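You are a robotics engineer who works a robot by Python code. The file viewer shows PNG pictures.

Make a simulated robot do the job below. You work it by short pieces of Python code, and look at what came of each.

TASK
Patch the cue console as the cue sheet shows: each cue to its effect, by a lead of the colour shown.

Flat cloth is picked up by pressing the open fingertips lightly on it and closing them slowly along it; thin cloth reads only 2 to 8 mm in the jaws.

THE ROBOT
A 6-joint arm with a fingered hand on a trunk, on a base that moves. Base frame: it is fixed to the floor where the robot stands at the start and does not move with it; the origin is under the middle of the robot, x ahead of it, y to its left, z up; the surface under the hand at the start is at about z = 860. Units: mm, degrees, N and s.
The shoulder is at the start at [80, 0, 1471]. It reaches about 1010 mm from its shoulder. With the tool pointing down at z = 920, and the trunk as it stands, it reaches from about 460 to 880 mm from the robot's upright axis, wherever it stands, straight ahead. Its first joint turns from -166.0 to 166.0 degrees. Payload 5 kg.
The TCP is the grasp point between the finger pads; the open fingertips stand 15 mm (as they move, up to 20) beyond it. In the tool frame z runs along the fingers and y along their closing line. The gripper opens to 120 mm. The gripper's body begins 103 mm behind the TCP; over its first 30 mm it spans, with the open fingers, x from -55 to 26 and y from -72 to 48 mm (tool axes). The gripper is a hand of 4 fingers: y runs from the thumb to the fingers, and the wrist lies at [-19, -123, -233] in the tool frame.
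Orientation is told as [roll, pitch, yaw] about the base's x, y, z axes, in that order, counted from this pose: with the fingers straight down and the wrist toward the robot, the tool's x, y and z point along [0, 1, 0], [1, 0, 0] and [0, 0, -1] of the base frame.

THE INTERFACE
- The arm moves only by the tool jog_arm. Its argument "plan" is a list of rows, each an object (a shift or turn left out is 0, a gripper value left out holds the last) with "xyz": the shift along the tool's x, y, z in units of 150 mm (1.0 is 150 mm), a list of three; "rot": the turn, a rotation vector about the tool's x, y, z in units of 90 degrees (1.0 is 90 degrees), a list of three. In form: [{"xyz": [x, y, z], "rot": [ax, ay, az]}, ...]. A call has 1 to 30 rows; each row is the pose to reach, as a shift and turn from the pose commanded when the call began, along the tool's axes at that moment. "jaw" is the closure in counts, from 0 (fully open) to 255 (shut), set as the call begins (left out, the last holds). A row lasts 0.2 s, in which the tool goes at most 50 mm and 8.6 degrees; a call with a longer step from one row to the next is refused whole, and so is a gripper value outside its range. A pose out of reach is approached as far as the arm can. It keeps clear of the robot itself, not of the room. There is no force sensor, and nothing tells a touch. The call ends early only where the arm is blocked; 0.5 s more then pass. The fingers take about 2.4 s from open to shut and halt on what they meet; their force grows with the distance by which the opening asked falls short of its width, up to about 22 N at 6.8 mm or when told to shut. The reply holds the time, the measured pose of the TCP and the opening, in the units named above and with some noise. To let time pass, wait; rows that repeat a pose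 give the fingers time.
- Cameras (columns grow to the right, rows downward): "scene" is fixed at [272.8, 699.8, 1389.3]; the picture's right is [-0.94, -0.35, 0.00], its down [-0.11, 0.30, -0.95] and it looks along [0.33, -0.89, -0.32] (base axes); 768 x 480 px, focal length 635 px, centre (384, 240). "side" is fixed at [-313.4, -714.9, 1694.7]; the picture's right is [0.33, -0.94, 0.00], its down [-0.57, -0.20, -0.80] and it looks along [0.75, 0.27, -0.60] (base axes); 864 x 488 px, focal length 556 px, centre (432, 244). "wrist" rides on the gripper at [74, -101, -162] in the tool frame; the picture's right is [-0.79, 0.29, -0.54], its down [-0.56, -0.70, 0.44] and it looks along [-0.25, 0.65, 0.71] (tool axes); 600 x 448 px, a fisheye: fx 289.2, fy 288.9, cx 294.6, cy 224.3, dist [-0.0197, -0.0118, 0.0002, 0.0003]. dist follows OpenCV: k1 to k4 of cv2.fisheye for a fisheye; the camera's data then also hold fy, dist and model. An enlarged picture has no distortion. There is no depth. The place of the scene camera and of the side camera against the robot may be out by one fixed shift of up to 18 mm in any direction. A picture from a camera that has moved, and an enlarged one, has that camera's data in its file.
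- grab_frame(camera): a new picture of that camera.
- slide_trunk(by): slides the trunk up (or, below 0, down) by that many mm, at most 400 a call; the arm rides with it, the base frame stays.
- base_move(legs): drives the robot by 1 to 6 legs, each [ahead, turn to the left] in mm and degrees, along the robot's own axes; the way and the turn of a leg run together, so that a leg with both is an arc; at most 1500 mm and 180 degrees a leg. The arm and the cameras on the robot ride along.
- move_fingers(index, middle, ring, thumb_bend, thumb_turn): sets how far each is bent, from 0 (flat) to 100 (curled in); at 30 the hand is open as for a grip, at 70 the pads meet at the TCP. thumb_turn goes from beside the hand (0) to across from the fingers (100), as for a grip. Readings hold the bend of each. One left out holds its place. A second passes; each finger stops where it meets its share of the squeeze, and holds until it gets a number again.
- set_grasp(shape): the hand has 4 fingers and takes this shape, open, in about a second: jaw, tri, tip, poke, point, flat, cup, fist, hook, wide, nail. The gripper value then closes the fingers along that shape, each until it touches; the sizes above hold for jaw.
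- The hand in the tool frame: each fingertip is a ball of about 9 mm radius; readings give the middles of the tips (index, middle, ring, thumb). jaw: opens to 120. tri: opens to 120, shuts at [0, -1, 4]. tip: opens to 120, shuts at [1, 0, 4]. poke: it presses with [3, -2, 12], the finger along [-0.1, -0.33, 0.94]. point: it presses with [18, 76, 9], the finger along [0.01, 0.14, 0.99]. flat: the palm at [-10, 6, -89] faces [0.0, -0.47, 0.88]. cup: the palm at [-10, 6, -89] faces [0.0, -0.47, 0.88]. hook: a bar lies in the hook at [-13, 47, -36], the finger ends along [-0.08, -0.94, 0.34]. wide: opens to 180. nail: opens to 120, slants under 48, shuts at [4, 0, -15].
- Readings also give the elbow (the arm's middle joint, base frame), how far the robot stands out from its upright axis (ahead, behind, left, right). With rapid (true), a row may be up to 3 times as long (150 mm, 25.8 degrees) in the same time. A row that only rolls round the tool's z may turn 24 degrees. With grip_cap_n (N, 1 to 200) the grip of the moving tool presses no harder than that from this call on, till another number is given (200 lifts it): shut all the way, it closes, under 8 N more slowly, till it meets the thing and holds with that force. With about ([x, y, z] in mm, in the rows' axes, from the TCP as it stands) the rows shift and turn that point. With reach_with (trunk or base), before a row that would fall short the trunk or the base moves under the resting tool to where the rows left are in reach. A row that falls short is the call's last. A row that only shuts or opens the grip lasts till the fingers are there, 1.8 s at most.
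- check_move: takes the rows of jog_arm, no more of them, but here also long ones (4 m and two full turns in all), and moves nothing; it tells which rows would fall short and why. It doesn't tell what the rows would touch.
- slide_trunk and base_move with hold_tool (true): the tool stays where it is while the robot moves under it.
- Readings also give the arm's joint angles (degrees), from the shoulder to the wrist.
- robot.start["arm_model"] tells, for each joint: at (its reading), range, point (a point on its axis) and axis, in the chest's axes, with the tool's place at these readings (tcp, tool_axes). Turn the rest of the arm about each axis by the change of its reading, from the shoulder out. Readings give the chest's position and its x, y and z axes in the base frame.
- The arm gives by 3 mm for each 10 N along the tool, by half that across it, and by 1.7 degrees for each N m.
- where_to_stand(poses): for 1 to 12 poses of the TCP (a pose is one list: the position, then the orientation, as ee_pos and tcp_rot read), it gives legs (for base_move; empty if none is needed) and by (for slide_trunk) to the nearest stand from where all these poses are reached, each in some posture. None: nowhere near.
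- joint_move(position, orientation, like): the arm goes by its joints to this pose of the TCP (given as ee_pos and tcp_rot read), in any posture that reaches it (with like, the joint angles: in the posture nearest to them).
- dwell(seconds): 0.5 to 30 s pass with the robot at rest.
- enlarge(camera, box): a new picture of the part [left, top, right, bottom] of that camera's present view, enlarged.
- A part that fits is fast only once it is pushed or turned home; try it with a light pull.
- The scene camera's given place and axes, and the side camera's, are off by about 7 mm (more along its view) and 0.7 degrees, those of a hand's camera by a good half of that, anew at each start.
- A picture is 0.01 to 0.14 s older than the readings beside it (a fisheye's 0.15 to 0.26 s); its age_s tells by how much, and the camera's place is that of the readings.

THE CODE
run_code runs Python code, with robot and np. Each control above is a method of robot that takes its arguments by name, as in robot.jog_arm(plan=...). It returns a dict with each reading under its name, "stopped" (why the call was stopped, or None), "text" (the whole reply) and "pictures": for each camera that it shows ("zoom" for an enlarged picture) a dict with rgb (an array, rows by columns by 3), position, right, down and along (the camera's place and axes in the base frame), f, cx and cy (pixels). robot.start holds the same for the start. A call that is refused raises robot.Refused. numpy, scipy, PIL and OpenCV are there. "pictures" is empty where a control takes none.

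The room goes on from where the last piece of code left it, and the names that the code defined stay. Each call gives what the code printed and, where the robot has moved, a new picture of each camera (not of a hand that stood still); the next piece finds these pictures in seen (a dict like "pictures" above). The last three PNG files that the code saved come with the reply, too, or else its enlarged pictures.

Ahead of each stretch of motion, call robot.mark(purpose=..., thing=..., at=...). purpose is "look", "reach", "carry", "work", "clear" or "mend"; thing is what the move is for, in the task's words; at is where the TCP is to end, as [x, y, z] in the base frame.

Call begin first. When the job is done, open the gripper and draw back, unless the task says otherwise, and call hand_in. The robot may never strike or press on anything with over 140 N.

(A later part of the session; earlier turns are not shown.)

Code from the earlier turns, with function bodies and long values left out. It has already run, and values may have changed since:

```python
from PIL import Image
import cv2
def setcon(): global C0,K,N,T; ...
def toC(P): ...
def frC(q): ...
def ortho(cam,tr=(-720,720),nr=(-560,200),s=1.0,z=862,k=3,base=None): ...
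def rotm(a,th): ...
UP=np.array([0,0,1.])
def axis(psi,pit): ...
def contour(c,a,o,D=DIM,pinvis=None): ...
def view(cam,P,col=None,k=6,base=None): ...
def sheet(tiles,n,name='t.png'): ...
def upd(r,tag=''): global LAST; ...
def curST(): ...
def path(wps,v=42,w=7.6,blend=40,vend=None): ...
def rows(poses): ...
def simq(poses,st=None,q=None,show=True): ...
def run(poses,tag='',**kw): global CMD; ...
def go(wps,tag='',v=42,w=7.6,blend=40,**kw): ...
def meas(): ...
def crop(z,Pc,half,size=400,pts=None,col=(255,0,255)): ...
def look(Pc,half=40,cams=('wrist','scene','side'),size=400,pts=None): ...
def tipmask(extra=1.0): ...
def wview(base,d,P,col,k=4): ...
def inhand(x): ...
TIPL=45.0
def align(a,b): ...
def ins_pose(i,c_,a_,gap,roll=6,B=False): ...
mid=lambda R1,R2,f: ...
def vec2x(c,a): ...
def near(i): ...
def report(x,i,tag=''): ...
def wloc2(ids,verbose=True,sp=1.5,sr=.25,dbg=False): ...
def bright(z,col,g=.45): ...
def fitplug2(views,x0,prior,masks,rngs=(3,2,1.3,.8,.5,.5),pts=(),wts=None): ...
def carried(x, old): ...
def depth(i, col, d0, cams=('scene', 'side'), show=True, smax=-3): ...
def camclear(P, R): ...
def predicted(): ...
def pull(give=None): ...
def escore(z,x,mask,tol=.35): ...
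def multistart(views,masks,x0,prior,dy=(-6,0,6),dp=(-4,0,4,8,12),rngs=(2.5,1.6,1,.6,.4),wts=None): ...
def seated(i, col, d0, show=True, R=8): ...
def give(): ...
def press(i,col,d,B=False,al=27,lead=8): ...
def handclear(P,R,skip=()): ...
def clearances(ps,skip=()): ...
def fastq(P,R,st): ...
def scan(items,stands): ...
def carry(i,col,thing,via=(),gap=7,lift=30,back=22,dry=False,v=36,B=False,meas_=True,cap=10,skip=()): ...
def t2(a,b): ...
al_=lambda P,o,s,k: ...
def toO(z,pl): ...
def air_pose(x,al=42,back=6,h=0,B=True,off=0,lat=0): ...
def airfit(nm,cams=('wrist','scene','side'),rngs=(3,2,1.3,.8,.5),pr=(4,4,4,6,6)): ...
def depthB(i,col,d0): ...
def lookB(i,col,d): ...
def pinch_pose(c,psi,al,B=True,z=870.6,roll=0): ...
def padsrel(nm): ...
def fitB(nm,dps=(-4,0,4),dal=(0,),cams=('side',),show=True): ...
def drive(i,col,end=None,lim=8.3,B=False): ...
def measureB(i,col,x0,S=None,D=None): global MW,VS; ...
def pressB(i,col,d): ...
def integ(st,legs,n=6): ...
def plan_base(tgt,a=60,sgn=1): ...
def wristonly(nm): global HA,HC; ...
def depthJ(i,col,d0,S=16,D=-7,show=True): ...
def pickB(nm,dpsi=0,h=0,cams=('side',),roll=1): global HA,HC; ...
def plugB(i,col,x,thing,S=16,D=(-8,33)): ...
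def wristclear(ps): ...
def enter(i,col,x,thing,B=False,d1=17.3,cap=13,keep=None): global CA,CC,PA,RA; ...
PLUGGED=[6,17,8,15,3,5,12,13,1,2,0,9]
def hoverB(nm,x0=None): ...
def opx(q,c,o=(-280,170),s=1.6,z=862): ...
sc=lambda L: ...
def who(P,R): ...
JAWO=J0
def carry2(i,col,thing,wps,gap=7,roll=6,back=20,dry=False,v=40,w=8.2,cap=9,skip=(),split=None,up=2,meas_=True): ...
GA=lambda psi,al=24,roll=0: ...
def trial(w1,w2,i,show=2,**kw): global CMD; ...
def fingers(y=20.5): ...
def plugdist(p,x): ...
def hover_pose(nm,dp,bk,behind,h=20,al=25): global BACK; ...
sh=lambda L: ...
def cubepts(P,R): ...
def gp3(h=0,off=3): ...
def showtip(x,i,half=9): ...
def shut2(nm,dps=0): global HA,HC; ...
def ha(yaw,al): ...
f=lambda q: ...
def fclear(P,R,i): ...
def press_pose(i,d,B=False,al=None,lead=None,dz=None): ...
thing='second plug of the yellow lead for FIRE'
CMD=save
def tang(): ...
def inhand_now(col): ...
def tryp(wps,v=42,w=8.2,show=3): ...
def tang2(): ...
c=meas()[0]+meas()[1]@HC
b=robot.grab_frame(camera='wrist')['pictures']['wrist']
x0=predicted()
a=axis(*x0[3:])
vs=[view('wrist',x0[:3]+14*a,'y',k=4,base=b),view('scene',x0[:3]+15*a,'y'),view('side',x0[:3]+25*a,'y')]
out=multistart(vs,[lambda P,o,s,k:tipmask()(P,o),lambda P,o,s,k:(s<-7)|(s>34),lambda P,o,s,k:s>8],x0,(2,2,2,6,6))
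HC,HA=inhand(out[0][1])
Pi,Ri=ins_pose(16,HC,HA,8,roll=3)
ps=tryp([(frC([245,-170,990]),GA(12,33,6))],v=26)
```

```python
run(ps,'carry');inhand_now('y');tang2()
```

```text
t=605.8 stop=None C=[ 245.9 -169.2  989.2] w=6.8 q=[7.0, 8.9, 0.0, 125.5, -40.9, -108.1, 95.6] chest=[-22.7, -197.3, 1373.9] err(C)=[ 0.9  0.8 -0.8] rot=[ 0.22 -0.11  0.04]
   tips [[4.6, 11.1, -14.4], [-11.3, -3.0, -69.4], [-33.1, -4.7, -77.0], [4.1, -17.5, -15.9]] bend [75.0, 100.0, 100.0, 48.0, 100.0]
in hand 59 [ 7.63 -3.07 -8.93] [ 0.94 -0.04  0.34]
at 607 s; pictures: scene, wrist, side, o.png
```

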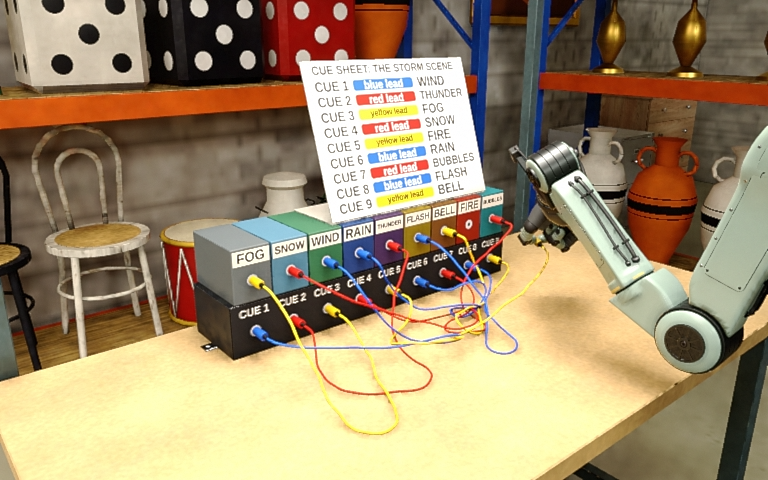

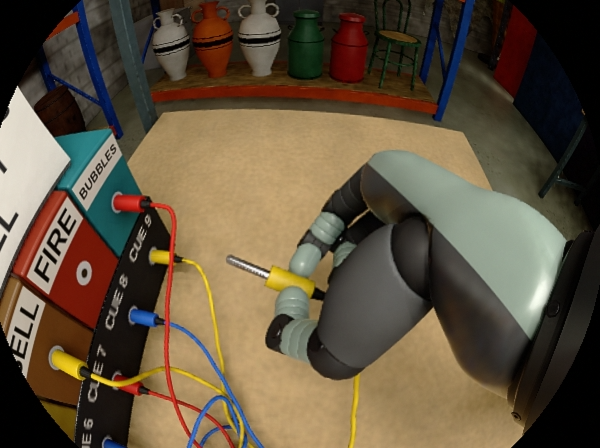

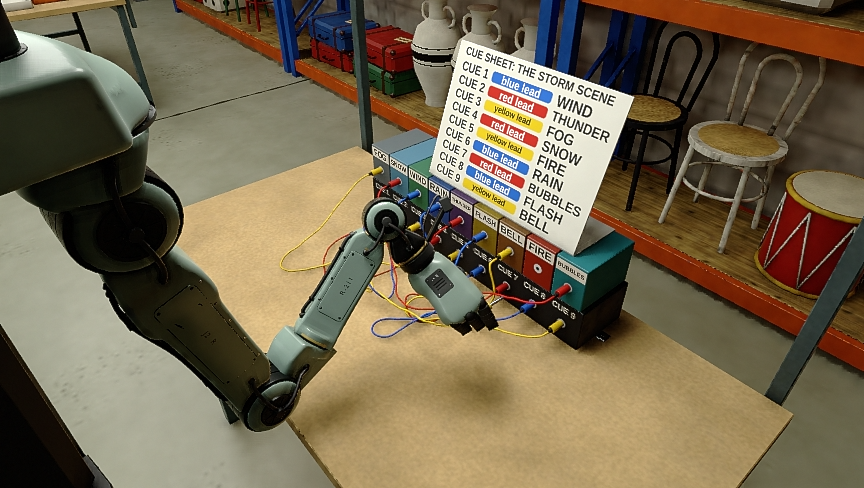

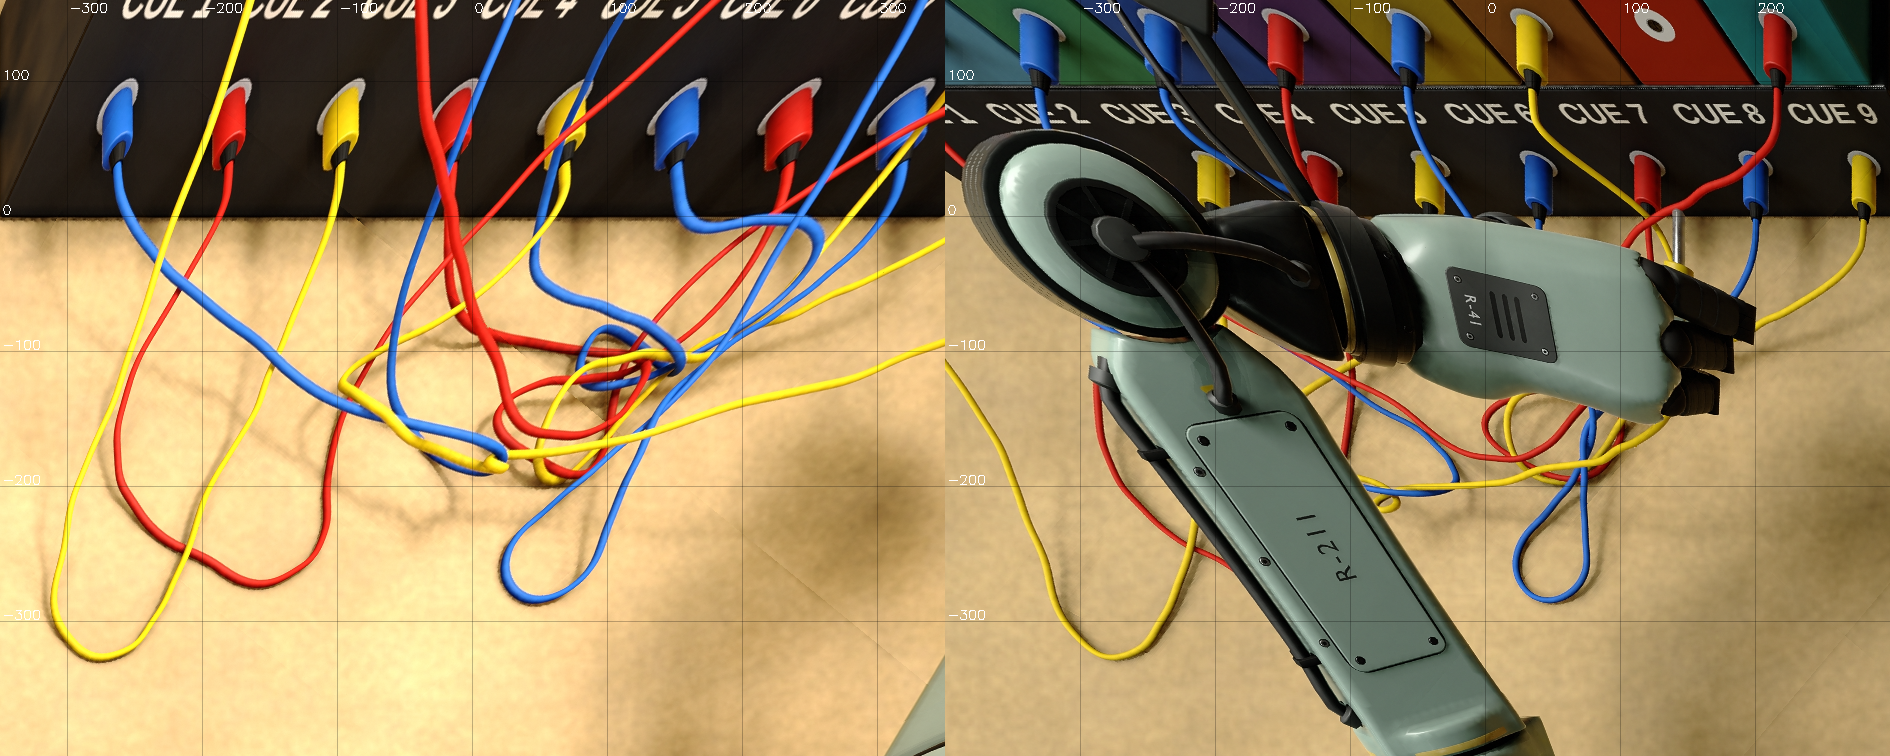

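```python
HC=np.array([7.5,-3.6,-9.1]);HA=ha(-1.5,21);PROLL=0
Pi,Ri=ins_pose(16,HC,HA,8,roll=3)
wps=[(frC([256,-115,990]),mid(CMD[1],Ri,.5))]
ps,Q=carry2(16,'y',thing,wps,gap=8,roll=3,back=18,up=1,v=24,w=6,dry=True);print(Q[:,5].round(),fclear(*ins_pose(16,HC,HA,-17,roll=3),17))
if Q[:,5].min()>-114: x=carry2(16,'y',thing,wps,gap=8,roll=3,back=18,up=1,v=24,w=6,cap=10)
```

```text
rows 10 maxerr 0.0 qmin [   5.   10.   97.  -43. -108.   83.] qmax [   9.   29.  124.  -37. -102.   95.] maxstep 9 elbow [ 132. -549.  980.]
hand-console 22 (row 9) hand-plugs 1 (row 7) cam 99 / 61
[-108. -108. -107. -108. -108. -107. -107. -105. -103. -102.] 10/12
rows 10 maxerr 0.0 qmin [   5.   10.   97.  -43. -108.   83.] qmax [   9.   29.  124.  -37. -102.   95.] maxstep 9 elbow [ 132. -549.  980.]
hand-console 22 (row 9) hand-plugs 1 (row 7) cam 99 / 61
t=609.3 stop=None C=[231.8 -57.7 988.5] w=6.0 q=[8.0, 26.2, 0.0, 102.2, -37.2, -107.0, 83.4] chest=[-22.5, -197.4, 1373.9] err(C)=[ 0.2 -0.9 -0.6] rot=[ 0.18 -0.02  0.08]
   tips [[4.6, 11.1, -14.4], [-11.3, -3.0, -69.4], [-33.1, -4.7, -77.0], [2.8, -16.7, -17.1]] bend [75.0, 100.0, 100.0, 48.0, 100.0]
wloc [7, 15, 16] [-0.52  1.1  -0.4  -0.05  0.06 -0.05] rms 0.09
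w 43 tip-socket t,n,z [ 2.75 -8.05 -1.13] yaw 1.8 pitch 2.1
w 42 tip-socket t,n,z [ 2.74 -8.04 -1.18] yaw 1.8 pitch 2.1
w 19 tip-socket t,n,z [ 4.62 -8.18 -0.07] yaw 4.8 pitch 3.6
w+s 42+6 tip-socket t,n,z [ 2.44 -8.06 -0.56] yaw 2.0 pitch 1.7
used tip-socket t,n,z [ 2.55 -8.06 -0.75] yaw 1.9 pitch 1.9
at 610 s; pictures: scene, wrist, side, t.png
```

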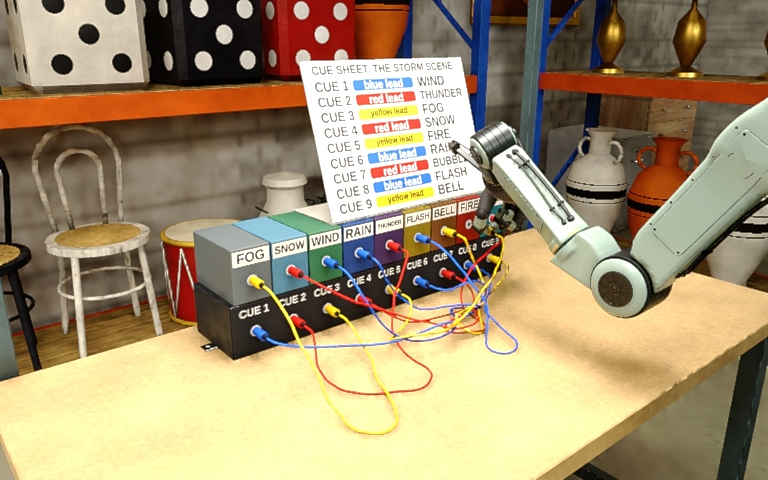

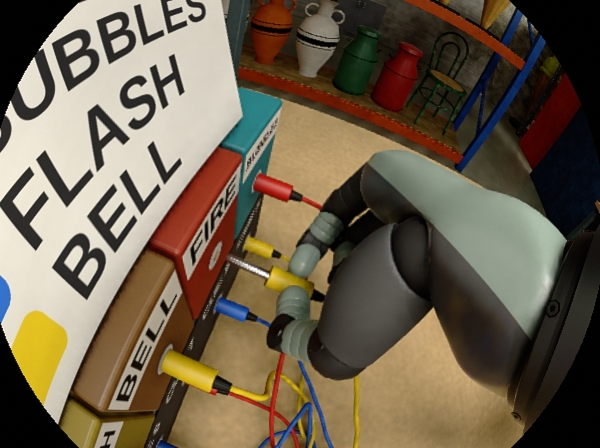

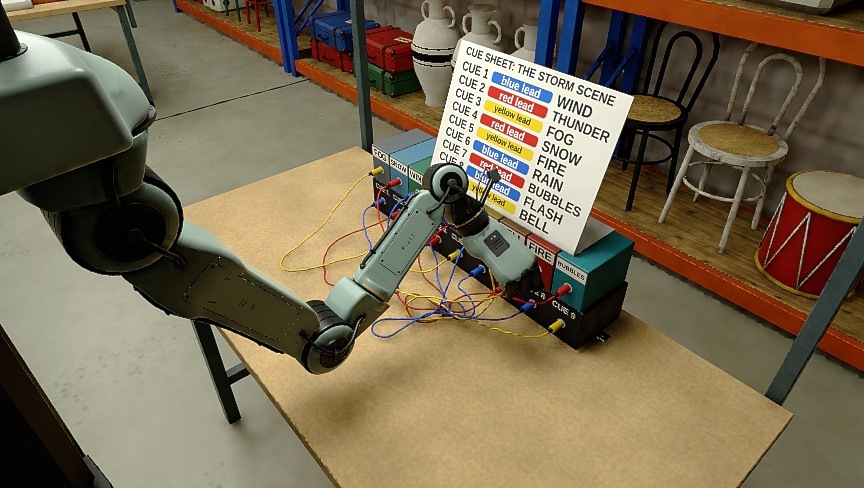

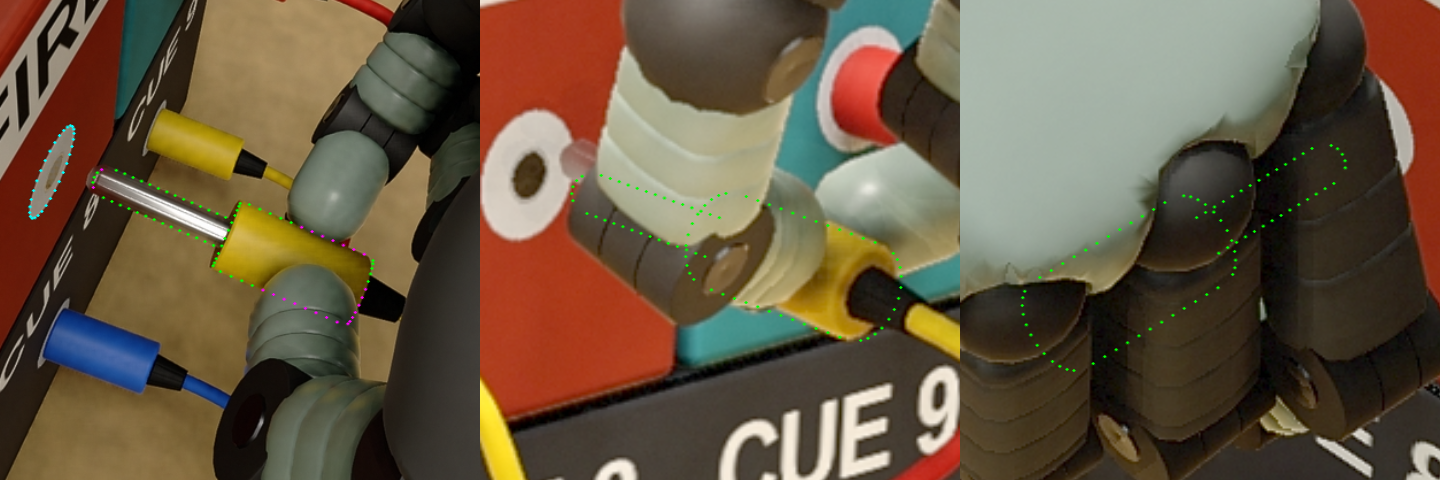

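```python
zw,zs,zd=VS;tm=tipmask()
ms=[lambda P,o,s,k:tm(P,o)&((P-K[16])@N<-.3),lambda P,o,s,k:(s<-7)|(s>40)]
a=axis(*x[3:]);tip=x[:3]+TIPL*a;tail=x[:3]-15*a;res_=[]
for k1 in(4,5.5,7,8.5):
  for k2 in(-1,0,1):
    u=zw['position']-tip;u/=np.linalg.norm(u);v=zw['position']-tail;v/=np.linalg.norm(v)
    t1,t2x=tip+k1*u,tail+k2*v;a1=(t1-t2x)/np.linalg.norm(t1-t2x);x0=vec2x(t1-TIPL*a1,a1)
    xx,E=fitplug2([zw,zs],x0,(3,3,3,5,5),ms,rngs=(1.4,1,.6,.4));res_.append((escore(zw,xx,ms[0],.2)+escore(zs,xx,ms[1],.3),escore(zs,xx,ms[1],.3),xx))
res_.sort(key=lambda o:-o[0])
for o in res_[:6]: report(o[2],16,'%.0f (%.0f)'%o[:2])
x1=res_[0][2]
sheet(showtip(x1,16)[:2]+[crop(z,x1[:3]-5*N,22,420,contour(x1[:3],axis(*x1[3:]),z['position'])[0],(0,255,0)) for z in VS[:2]],4)
```

```text
57 (15) tip-socket t,n,z [-0.35 -7.77  5.13] yaw -0.8 pitch 7.6
57 (15) tip-socket t,n,z [-0.36 -7.78  5.14] yaw -0.9 pitch 7.6
57 (10) tip-socket t,n,z [ 2.47 -8.07 -0.57] yaw 2.2 pitch 1.6
57 (9) tip-socket t,n,z [ 2.46 -8.06 -0.56] yaw 2.1 pitch 1.7
57 (15) tip-socket t,n,z [-0.37 -7.81  5.13] yaw -0.9 pitch 7.6
56 (15) tip-socket t,n,z [-0.4  -7.83  5.18] yaw -0.9 pitch 7.7
at 610 s; pictures: t.png
```

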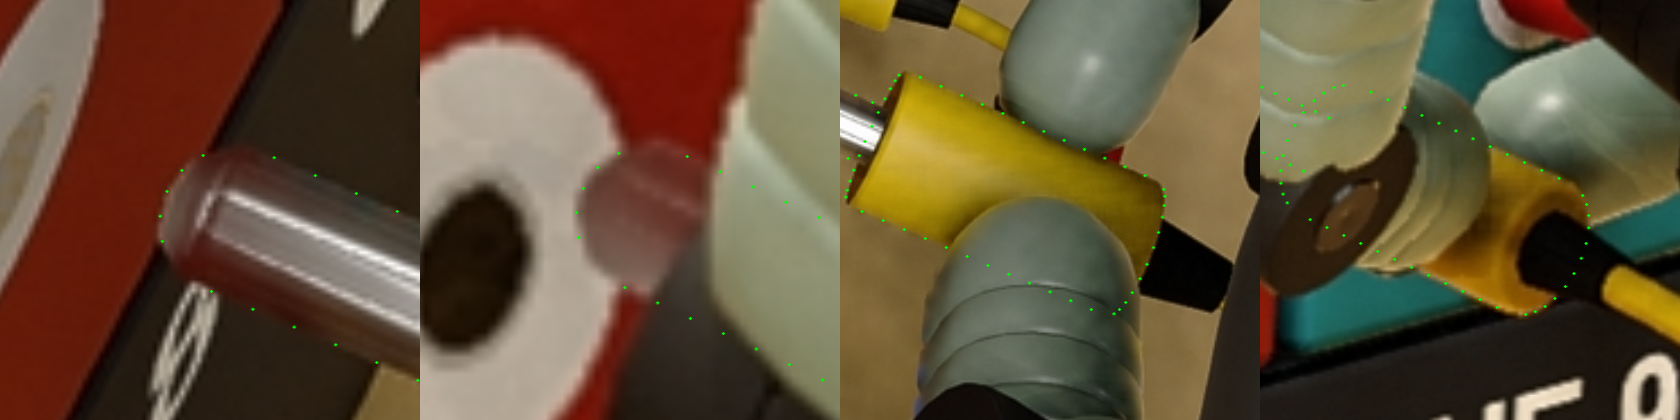

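```python
x=x1.copy();old=list(CMD);a=axis(*x[3:]);tip=x[:3]+TIPL*a
dR=rotm(N,np.radians(2))@align(a,axis(0,1.0));Ra=dR@old[1];Pa=K[16]-4*N+dR@(old[0]-tip)
Q,e=simq([(Pa,Ra),(Pa+N*22,Ra)]);print(handclear(Pa+N*22,Ra),camclear(Pa+N*22,Ra),fclear(Pa+N*22,Ra,17),wristclear([(Pa+N*22,Ra)]))
def measure2(i,col,x0,S=(-7,42)):
    global MW,VS
    base,dW,obs=wloc2(near(i));tm=tipmask()
    zw=wview(base,dW,x0[:3]+22*N,col,3.2);zs=view('scene',x0[:3]+15*N,col);zd=view('side',x0[:3]+25*N,col)
    ms=[lambda P,o,s,k:tm(P,o)&((P-K[i])@N<-.3),lambda P,o,s,k:(s<S[0])|(s>S[1])]
    a=axis(*x0[3:]);tip=x0[:3]+TIPL*a;tail=x0[:3]-15*a;res_=[]
    for k1 in(-2,0,2,4):
        u=zw['position']-tip;u/=np.linalg.norm(u);t1=tip+k1*u;a1=(t1-tail)/np.linalg.norm(t1-tail)
        xx,E=fitplug2([zw,zs],vec2x(t1-TIPL*a1,a1),(3,3,3,5,5),ms,rngs=(1.6,1,.6,.4));res_.append((escore(zw,xx,ms[0],.2)+escore(zs,xx,ms[1],.3),escore(zs,xx,ms[1],.3),xx,E))
    res_.sort(key=lambda o:-o[0]-o[1])
    for o in res_: report(o[2],i,'%.0f (%.0f)'%o[:2])
    x,E=res_[0][2:];MW=(base,dW,obs,zw,E);VS=(zw,zs,zd)
    sheet(showtip(x,i)[:2]+[crop(z,x[:3]-5*N,22,420,contour(x[:3],axis(*x[3:]),z['position'])[0],(0,255,0)) for z in VS[:2]],4);return x
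if e<.5 and Q[:,5].min()>-114.3:
    go([(Pa,Ra)],'align',v=14,w=4);upd(robot.dwell(seconds=0.5));x=measure2(16,'y',carried(x,old))
```

```text
rows 2 maxerr 0.0 qmin [   9.   31.   92.  -36. -112.   81.] qmax [   9.   33.   97.  -36. -110.   82.] maxstep 5 elbow [ 131. -418. 1043.]
(np.float64(20.3), np.float64(-0.1)) (np.float64(108.6), np.float64(38.7)) 9/11 192
rows 4 maxerr 0.0 qmin [   8.   27.   97.  -37. -112.   81.] qmax [   9.   31.  101.  -36. -108.   83.] maxstep 2 elbow [ 129. -440. 1028.]
t=611.0 stop=None C=[230.9 -52.6 989. ] w=6.4 q=[8.8, 30.6, 0.0, 97.0, -36.2, -111.9, 80.9] chest=[-22.5, -197.4, 1373.9] err(C)=[ 0.1  2.1 -0.7] rot=[ 0.16  0.07 -0.11]
   tips [[4.5, 10.1, -14.3], [-11.1, -3.3, -66.6], [-33.1, -6.3, -75.3], [2.8, -16.7, -17.1]] bend [75.0, 99.0, 100.0, 48.0, 100.0]
wloc [16] [ 0.18 -0.65  0.11  0.05  0.02  0.01] rms 0.02
49 (12) tip-socket t,n,z [-0.23 -3.47  0.09] yaw -0.4 pitch 2.2
49 (12) tip-socket t,n,z [-0.19 -3.45  0.02] yaw -0.4 pitch 2.1
49 (12) tip-socket t,n,z [-0.2  -3.45  0.03] yaw -0.4 pitch 2.1
51 (6) tip-socket t,n,z [ 2.64 -4.42 -6.1 ] yaw 2.6 pitch -4.3
at 612 s; pictures: scene, wrist, side, t.png
```

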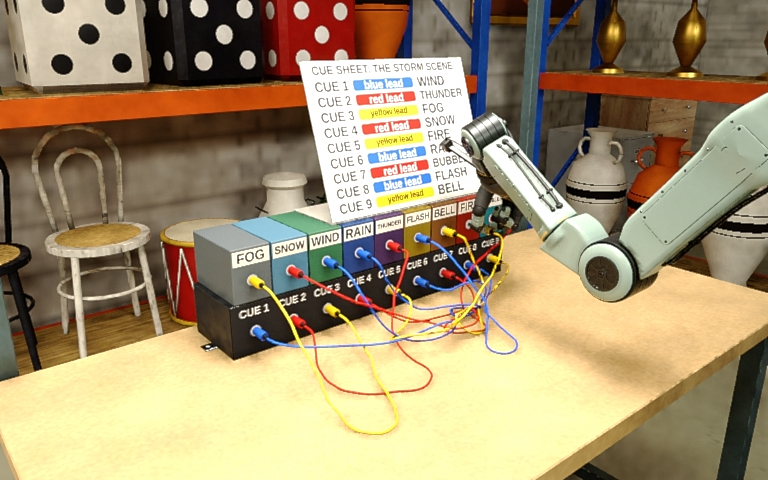

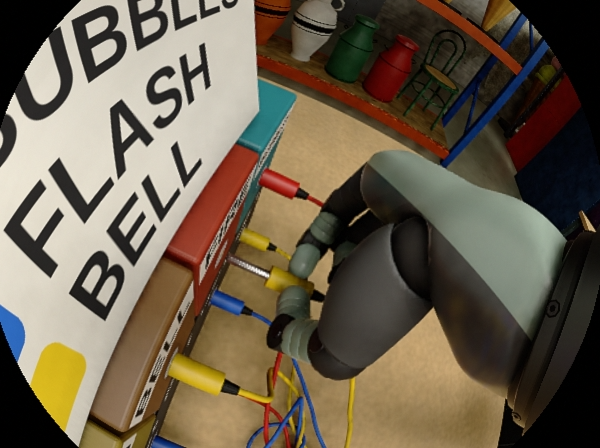

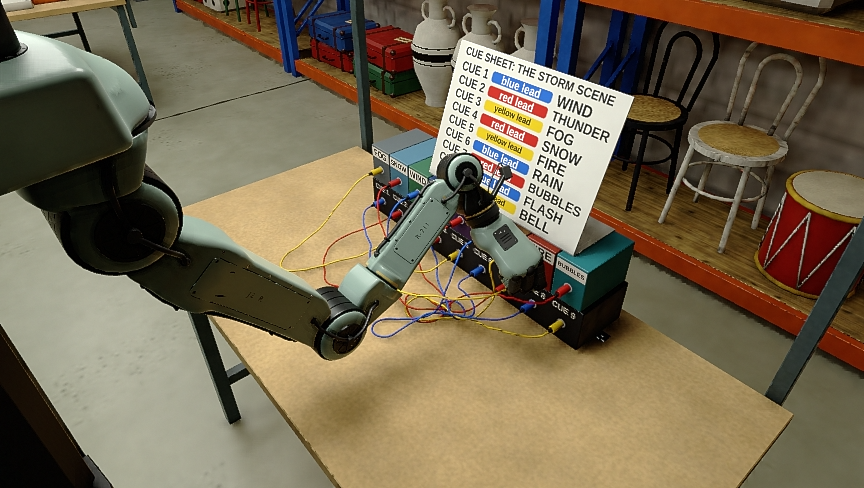

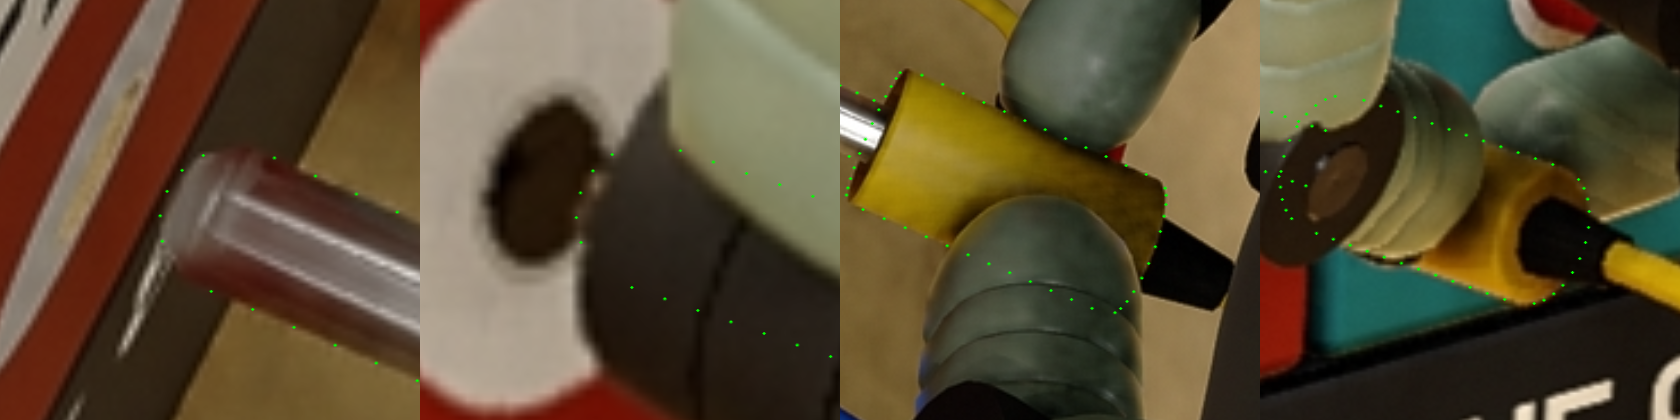

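```python
e0=(meas()[0]-CMD[0])@N
d,ang,t=enter(16,'y',x,thing,False,d1=19.0,keep=1.8);d=d+.7-max(0,give())-max(0,e0);print('depth about %.1f give %.1f ang %.1f'%(d,give(),ang))
xs,ds,pads,tl=seated(16,'y',d,show=False,R=4);sheet([cv2.resize(t,(450,450))]+tl,3)
```

```text
clear at feed (np.float64(21.0), np.float64(1.8))
t=613.2 stop=None C=[229.7 -41.1 990.9] w=6.0 q=[8.7, 32.9, 0.0, 93.4, -36.2, -111.7, 81.6] chest=[-22.7, -197.3, 1373.9] err(C)=[-1.  -0.3 -0.7] rot=[-0.04 -0.14 -0.1 ]
   tips [[4.5, 10.1, -14.3], [-11.1, -3.3, -66.6], [-33.1, -6.3, -75.3], [2.8, -16.7, -17.1]] bend [75.0, 99.0, 100.0, 48.0, 100.0]
slip -0.1 (fit -1.2) ang 4.7 n 31
t=614.6 stop=None C=[230.3 -34.  991.3] w=5.5 q=[8.7, 33.8, 0.0, 91.7, -36.1, -111.0, 82.1] chest=[-22.9, -197.2, 1373.9] err(C)=[-0.4 -1.7 -0.3] rot=[-0.04  0.06 -0.1 ]
   tips [[4.5, 10.1, -14.3], [-10.7, -2.6, -69.0], [-32.8, -5.6, -76.6], [2.8, -16.7, -17.1]] bend [75.0, 100.0, 100.0, 48.0, 100.0]
slip -0.7 (fit -2.4) ang 4.1 n 32
depth about 14.6 give 1.7 ang 2.3
no rings
depth 16.3  at the mouth t 0.90 z -0.83  yaw 5.9 pitch 0.4 n [19, 2]
pads rel socket t,n,z [[13.0, -33.7, 4.9], [-13.6, -34.6, 9.4]]
at 615 s; pictures: scene, wrist, side, t.png
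```

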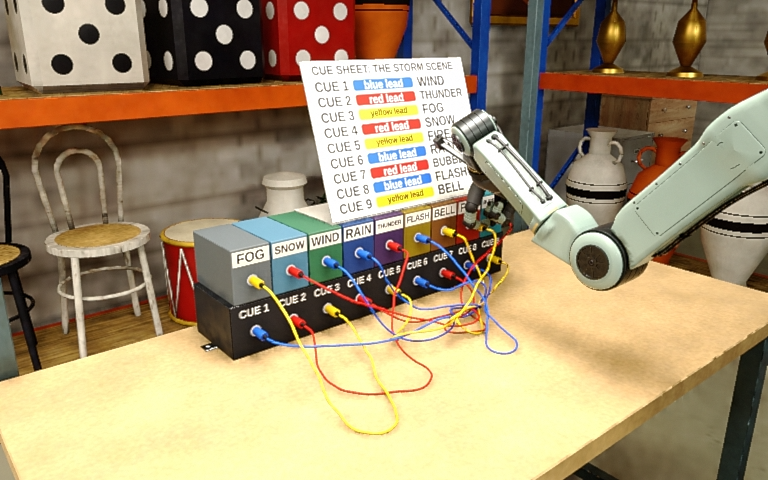

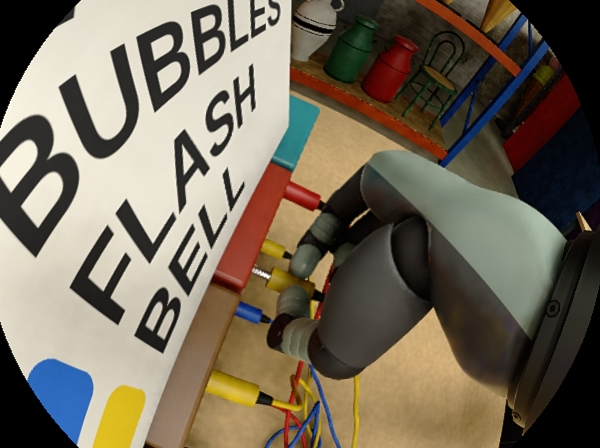

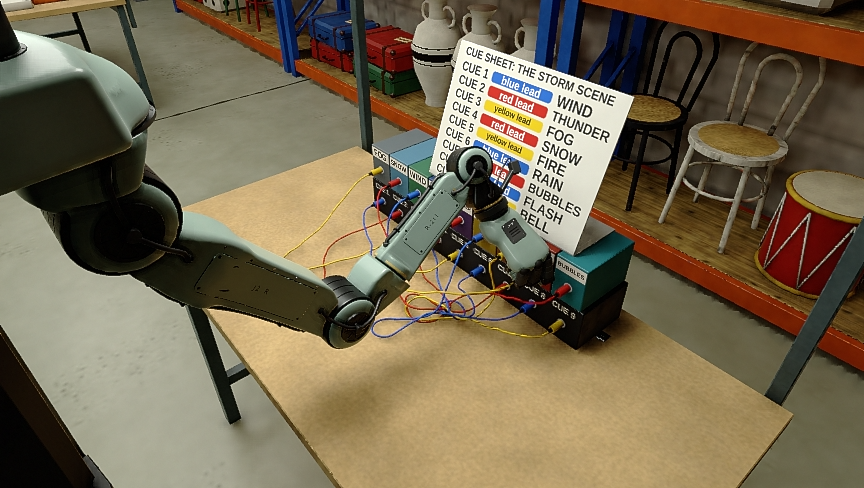

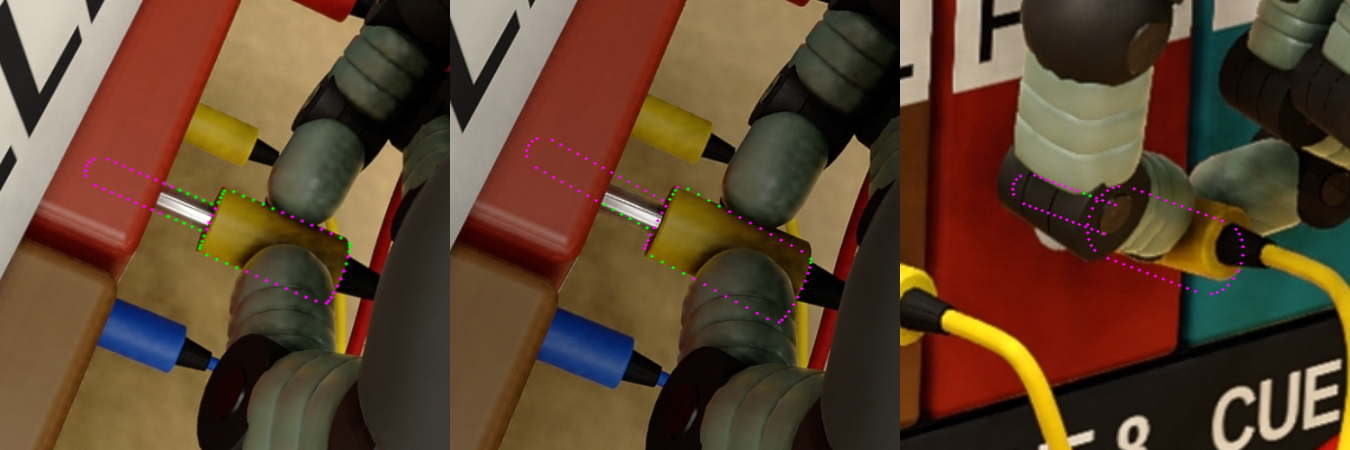

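```python
zs=bright(view('scene',K[16]-25*N,'y'),'y',.7);b=robot.grab_frame(camera='wrist')['pictures']['wrist'];zw=wview(b,MW[1],K[16]-25*N,'y',3.2);tm=tipmask()
ms=[lambda P,o,s,k:(s<-7),lambda P,o,s,k:tm(P,o)&((P-K[16])@N<-3)]
def pose(y):
    a=axis(y[1],y[2]);return np.r_[K[16]+a*(y[0]-TIPL),y[1],y[2]]
c=sorted(((escore(zs,pose([d_,yw,pt]),ms[0],.35),d_,yw,pt) for d_ in np.arange(11,20,.5) for yw in(-2,0,2) for pt in np.arange(-6,4,1.)),reverse=True);print([np.round(o,1).tolist() for o in c[:8]])
xx=pose(c[0][1:]);sheet([crop(z,K[16]-28*N,30,600,contour(xx[:3],axis(*xx[3:]),z['position'])[0],(0,255,0)) for z in(zs,zw)],2)
```

```text
[[11.7, 18.0, -2.0, -1.0], [11.4, 16.5, 0.0, -2.0], [11.2, 17.0, 0.0, -2.0], [10.4, 18.5, -2.0, -1.0], [10.4, 17.5, -2.0, -1.0], [10.2, 15.5, 2.0, -3.0], [10.0, 17.5, 0.0, -2.0], [9.9, 15.0, 2.0, -3.0]]
at 615 s; pictures: t.png
```

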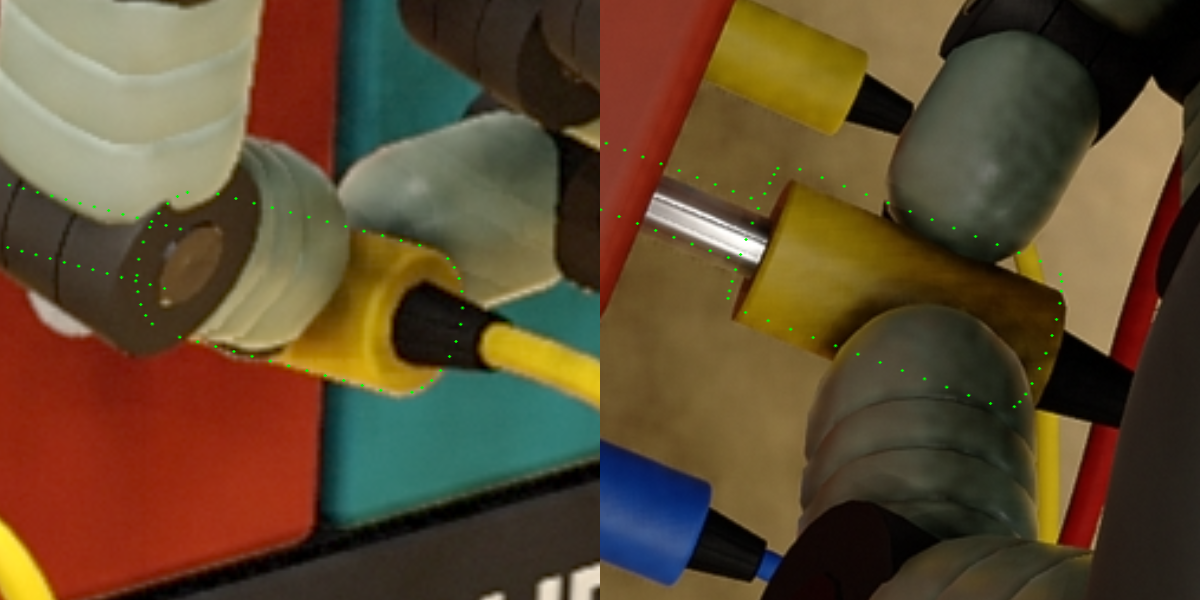

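```python
d=press(16,'y',16.2);print(d,give())
xs,ds,pads,tl=seated(16,'y',d,show=False,R=4)
b=robot.grab_frame(camera='wrist')['pictures']['wrist'];zw=bright(view('wrist',K[16]-6*N,'y',k=6,base=b),'y',.7)
sheet(tl+[crop(zw,K[16]-6*N,16,450)],3)
```

```text
t=616.9 stop=None C=[231.3 -52.3 982.3] w=16.3 q=[5.2, 24.2, 0.0, 100.8, -43.3, -103.3, 93.6] chest=[-22.6, -197.3, 1373.9] err(C)=[ 0.2 -0.4 -0.3] rot=[0.08 0.2  0.06]
   tips [[3.6, 17.0, -14.7], [-11.9, -4.0, -55.9], [-33.4, -9.1, -65.8], [3.1, -17.3, -16.0]] bend [73.0, 93.0, 95.0, 48.0, 100.0]
t=618.6 stop=None C=[231.2 -52.1 982.2] w=0.9 q=[5.2, 24.3, 0.0, 100.7, -43.3, -103.3, 93.5] chest=[-22.6, -197.4, 1373.9] err(C)=[ 0.1 -0.2 -0.4] rot=[0.08 0.2  0.06]
   tips [[5.8, 6.5, -14.8], [-11.4, -3.8, -61.8], [-32.6, -8.6, -72.3], [3.3, -13.6, -16.3]] bend [76.0, 96.0, 98.0, 48.0, 100.0]
t=619.7 stop=None C=[233.1 -46.9 982.9] w=0.5 q=[5.3, 25.2, 0.0, 99.2, -43.2, -102.9, 94.0] chest=[-24.9, -196.0, 1373.6] err(C)=[ 2.  -3.4  0.1] rot=[0.04 0.2  0.15]
   tips [[6.0, 7.4, -13.9], [-10.9, -4.1, -64.7], [-33.3, -6.7, -74.1], [1.0, -14.6, -17.0]] bend [75.0, 98.0, 100.0, 48.0, 100.0]
t=620.7 stop=None C=[230.5 -39.4 982.5] w=0.9 q=[5.2, 26.1, 0.0, 97.5, -43.2, -102.3, 94.7] chest=[-23.8, -197.1, 1372.8] err(C)=[ 0.7 -4.3 -0.1] rot=[-0.01  0.2   0.23]
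   tips [[6.0, 7.4, -13.9], [-10.9, -4.1, -64.7], [-33.3, -6.7, -74.1], [1.0, -12.9, -17.4]] bend [75.0, 98.0, 100.0, 48.0, 100.0]
t=621.5 stop=None C=[231.5 -33.1 982.8] w=0.9 q=[5.3, 27.0, 0.0, 95.9, -43.1, -101.9, 95.1] chest=[-26.2, -196.5, 1373.3] err(C)=[ 0.8 -6.5  0.2] rot=[-0.01  0.2   0.23]
   tips [[6.0, 7.4, -13.9], [-10.9, -4.1, -64.7], [-33.3, -6.7, -74.1], [1.0, -12.9, -17.4]] bend [75.0, 98.0, 100.0, 48.0, 100.0]
29.5 6.328213202629157
wloc [15, 16] [ 1.29 -0.64 -0.31  0.06  0.08 -0.01] rms 0.05
depth 30.0  at the mouth t -0.33 z 0.53  yaw -1.6 pitch 2.3 n [22, 0]
pads rel socket t,n,z [[10.8, -36.5, -1.6], [-10.2, -39.6, -0.8]]
at 622 s; pictures: scene, wrist, side, t.png
```

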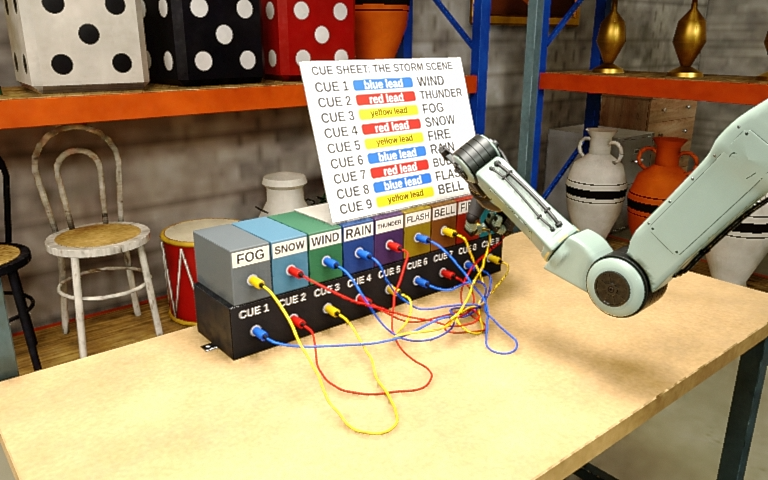

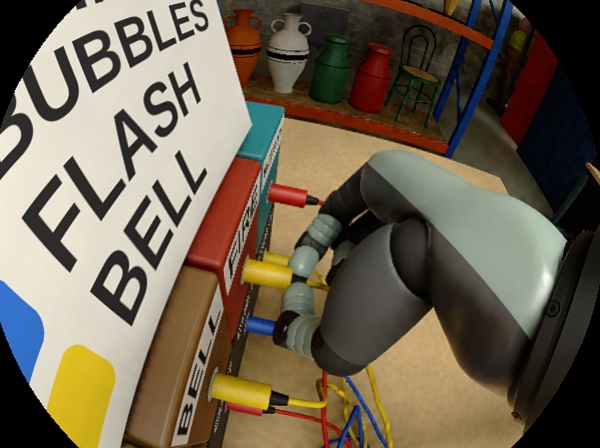

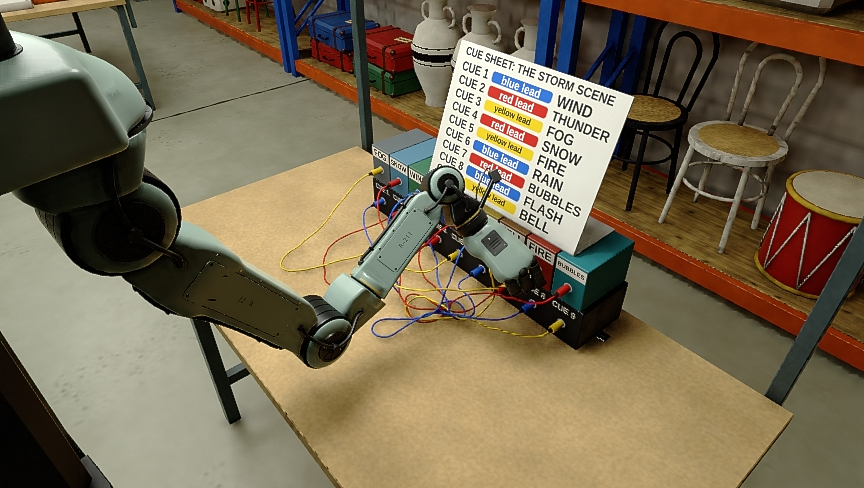

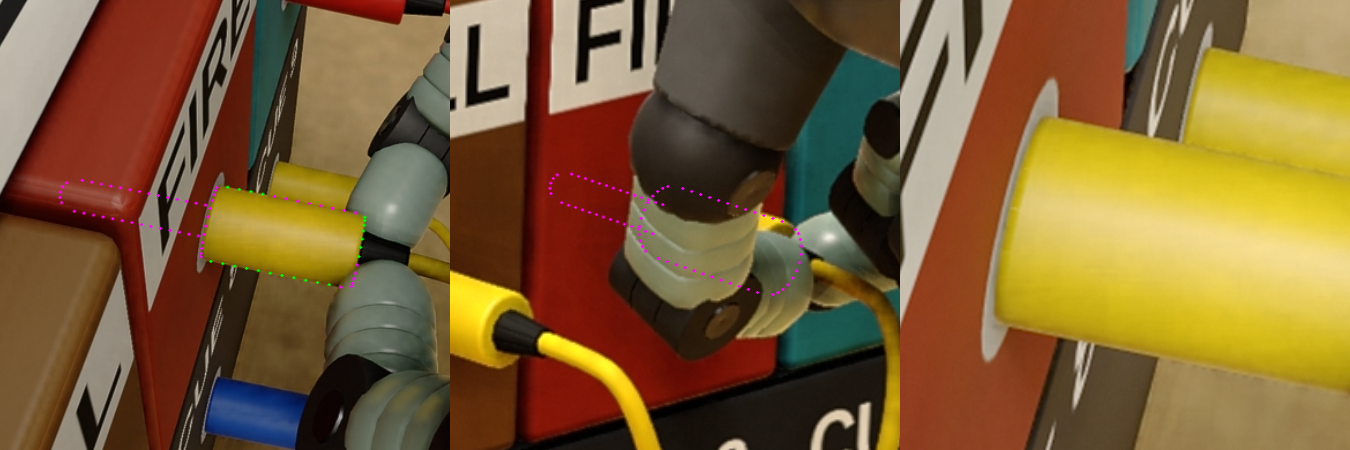

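```python
pull();PLUGGED.append(16)
P,R=CMD;Ph,Rh=frC([370,-250,1030]),GA(0,36,4)
ps=[(P,R)]+path([(P+UP*22-N*24,R),(frC([262,-135,1025]),GA(5,32,2)),(Ph,Rh)],v=42,blend=25)
Q,e=simq(ps);clearances(ps[2:],(16,));c=robot.check_move(plan=rows(ps));print(c['text'][:60]);assert e<1 and 'every row' in c['text']
robot.mark(purpose='clear',thing='yellow lead in FIRE',at=Ph.round().tolist())
run(ps[:4],'clear',jaw=JAWO) if False else None
run(ps,'clear',jaw=JAWO)
COL='bryrybrby'+'yrbbrbyyr'
names=['cue %d'%(k+1) for k in range(9)]+['FOG','SNOW','WIND','RAIN','THUNDER','FLASH','BELL','FIRE','BUBBLES']
import io,contextlib
TL=[];TD=[]
for i in range(18):
    with contextlib.redirect_stdout(io.StringIO()) as s_: o,tl=depth(i,COL[i],29,show=False)
    print(names[i],COL[i],' | '.join(l.replace('depth ','') for l in s_.getvalue().strip().split('\n')))
    TL.append(cv2.resize(tl[0],(210,210)));TD.append(cv2.resize(tl[1],(210,210)))
sheet(TL[9:]+TL[:9]+TD[9:]+TD[:9],9)
```

```text
t=623.3 stop=None C=[231.  -35.7 982.7] w=0.0 q=[5.3, 26.3, 0.0, 97.4, -43.0, -102.3, 94.4] chest=[-23.3, -196.1, 1372.5] err(C)=[0.3 1.7 0.1] rot=[-0.01  0.1   0.01]
   tips [[4.8, 7.4, -13.8], [-10.3, -2.9, -66.7], [-32.8, -5.6, -75.4], [3.8, -13.9, -16.3]] bend [75.0, 99.0, 100.0, 48.0, 100.0]
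rows 10 maxerr 0.0 qmin [   5.    2.   97.  -44. -106.   68.] qmax [ 36.  26. 141. -18. -99.  94.] maxstep 9 elbow [ 159. -615.  967.]
hand-console 61 (row 0) hand-plugs 36 (row 0) cam 138 / 120
every row is in reach
fingertips at the last pose, as now be
t=626.4 stop=None C=[ 369.1 -249.6 1029.8] w=28.6 q=[35.8, 1.3, 0.0, 141.8, -17.4, -98.5, 68.1] chest=[-23.4, -197.1, 1372.4] err(C)=[-0.9  0.4 -0.2] rot=[ 0.09  0.08 -0.29]
   tips [[3.7, 24.3, -14.7], [-12.0, -4.4, -56.0], [-32.6, -8.5, -65.5], [3.1, -24.2, -16.8]] bend [71.0, 93.0, 95.0, 48.0, 100.0]
cue 1 b scene 29.5 tilt [-0.36 -0.48] n 19 43 | side 29.7 tilt [-1.27 -1.05] n 19 38
cue 2 r scene 29.7 tilt [-0.05  0.11] n 16 38 | side 29.8 tilt [0.11 0.85] n 16 38
cue 3 y scene 29.7 tilt [0.27 0.09] n 20 44 | side 29.8 tilt [-0.18 -0.34] n 18 39
cue 4 r scene 29.6 tilt [ 0.08 -0.36] n 18 30 | side 29.8 tilt [0.07 2.23] n 6 15
cue 5 y scene 29.8 tilt [ 0.3  -0.44] n 14 31 | side 29.7 tilt [-0.03 -1.19] n 12 31
cue 6 b scene 29.8 tilt [ 0.2  -0.16] n 19 43 | side 29.7 tilt [ 0.43 -0.86] n 19 43
cue 7 r scene 29.7 tilt [-0.22  0.69] n 20 44 | side 29.8 tilt [-0.9   0.18] n 10 29
cue 8 b scene 29.7 tilt [ 0.12 -1.42] n 18 35 | side 30.0 tilt [ 0.11 -0.69] n 16 35
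cue 9 y scene 29.6 tilt [1.12 0.09] n 19 43 | side 29.6 tilt [ 0.23 -0.83] n 17 35
FOG y scene 29.7 tilt [ 0.83 -0.42] n 20 44 | side 29.5 tilt [-1.56 -1.68] n 18 40
SNOW r scene 29.4 tilt [ 0.36 -0.46] n 20 44 | side 29.8 tilt [-1.37  0.2 ] n 20 44
WIND b scene 29.7 tilt [0.41 0.21] n 20 44 | side 29.6 tilt [-0.73 -0.72] n 18 41
RAIN b scene 29.6 tilt [0.17 0.35] n 12 21 | side 29.7 tilt [-0.5 -0.2] n 19 24
THUNDER r scene 29.7 tilt [0.83 0.5 ] n 20 44 | side 29.7 tilt [-0.32  0.01] n 20 44
FLASH b scene 29.9 tilt [ 0.38 -1.28] n 19 43 | side 29.9 tilt [ 0.   -1.37] n 19 43
BELL y scene 29.0 tilt [0.9  0.14] n 19 43 | side 29.2 tilt [-0.91 -0.15] n 16 30
FIRE y scene 29.6 tilt [1.56 0.49] n 19 43 | side 29.6 tilt [-0.64 -0.19] n 17 31
BUBBLES r scene 29.9 tilt [0.55 0.55] n 20 44 | side 29.6 tilt [ 0.08 -0.68] n 20 44
at 626 s; pictures: scene, wrist, side, t.png
```

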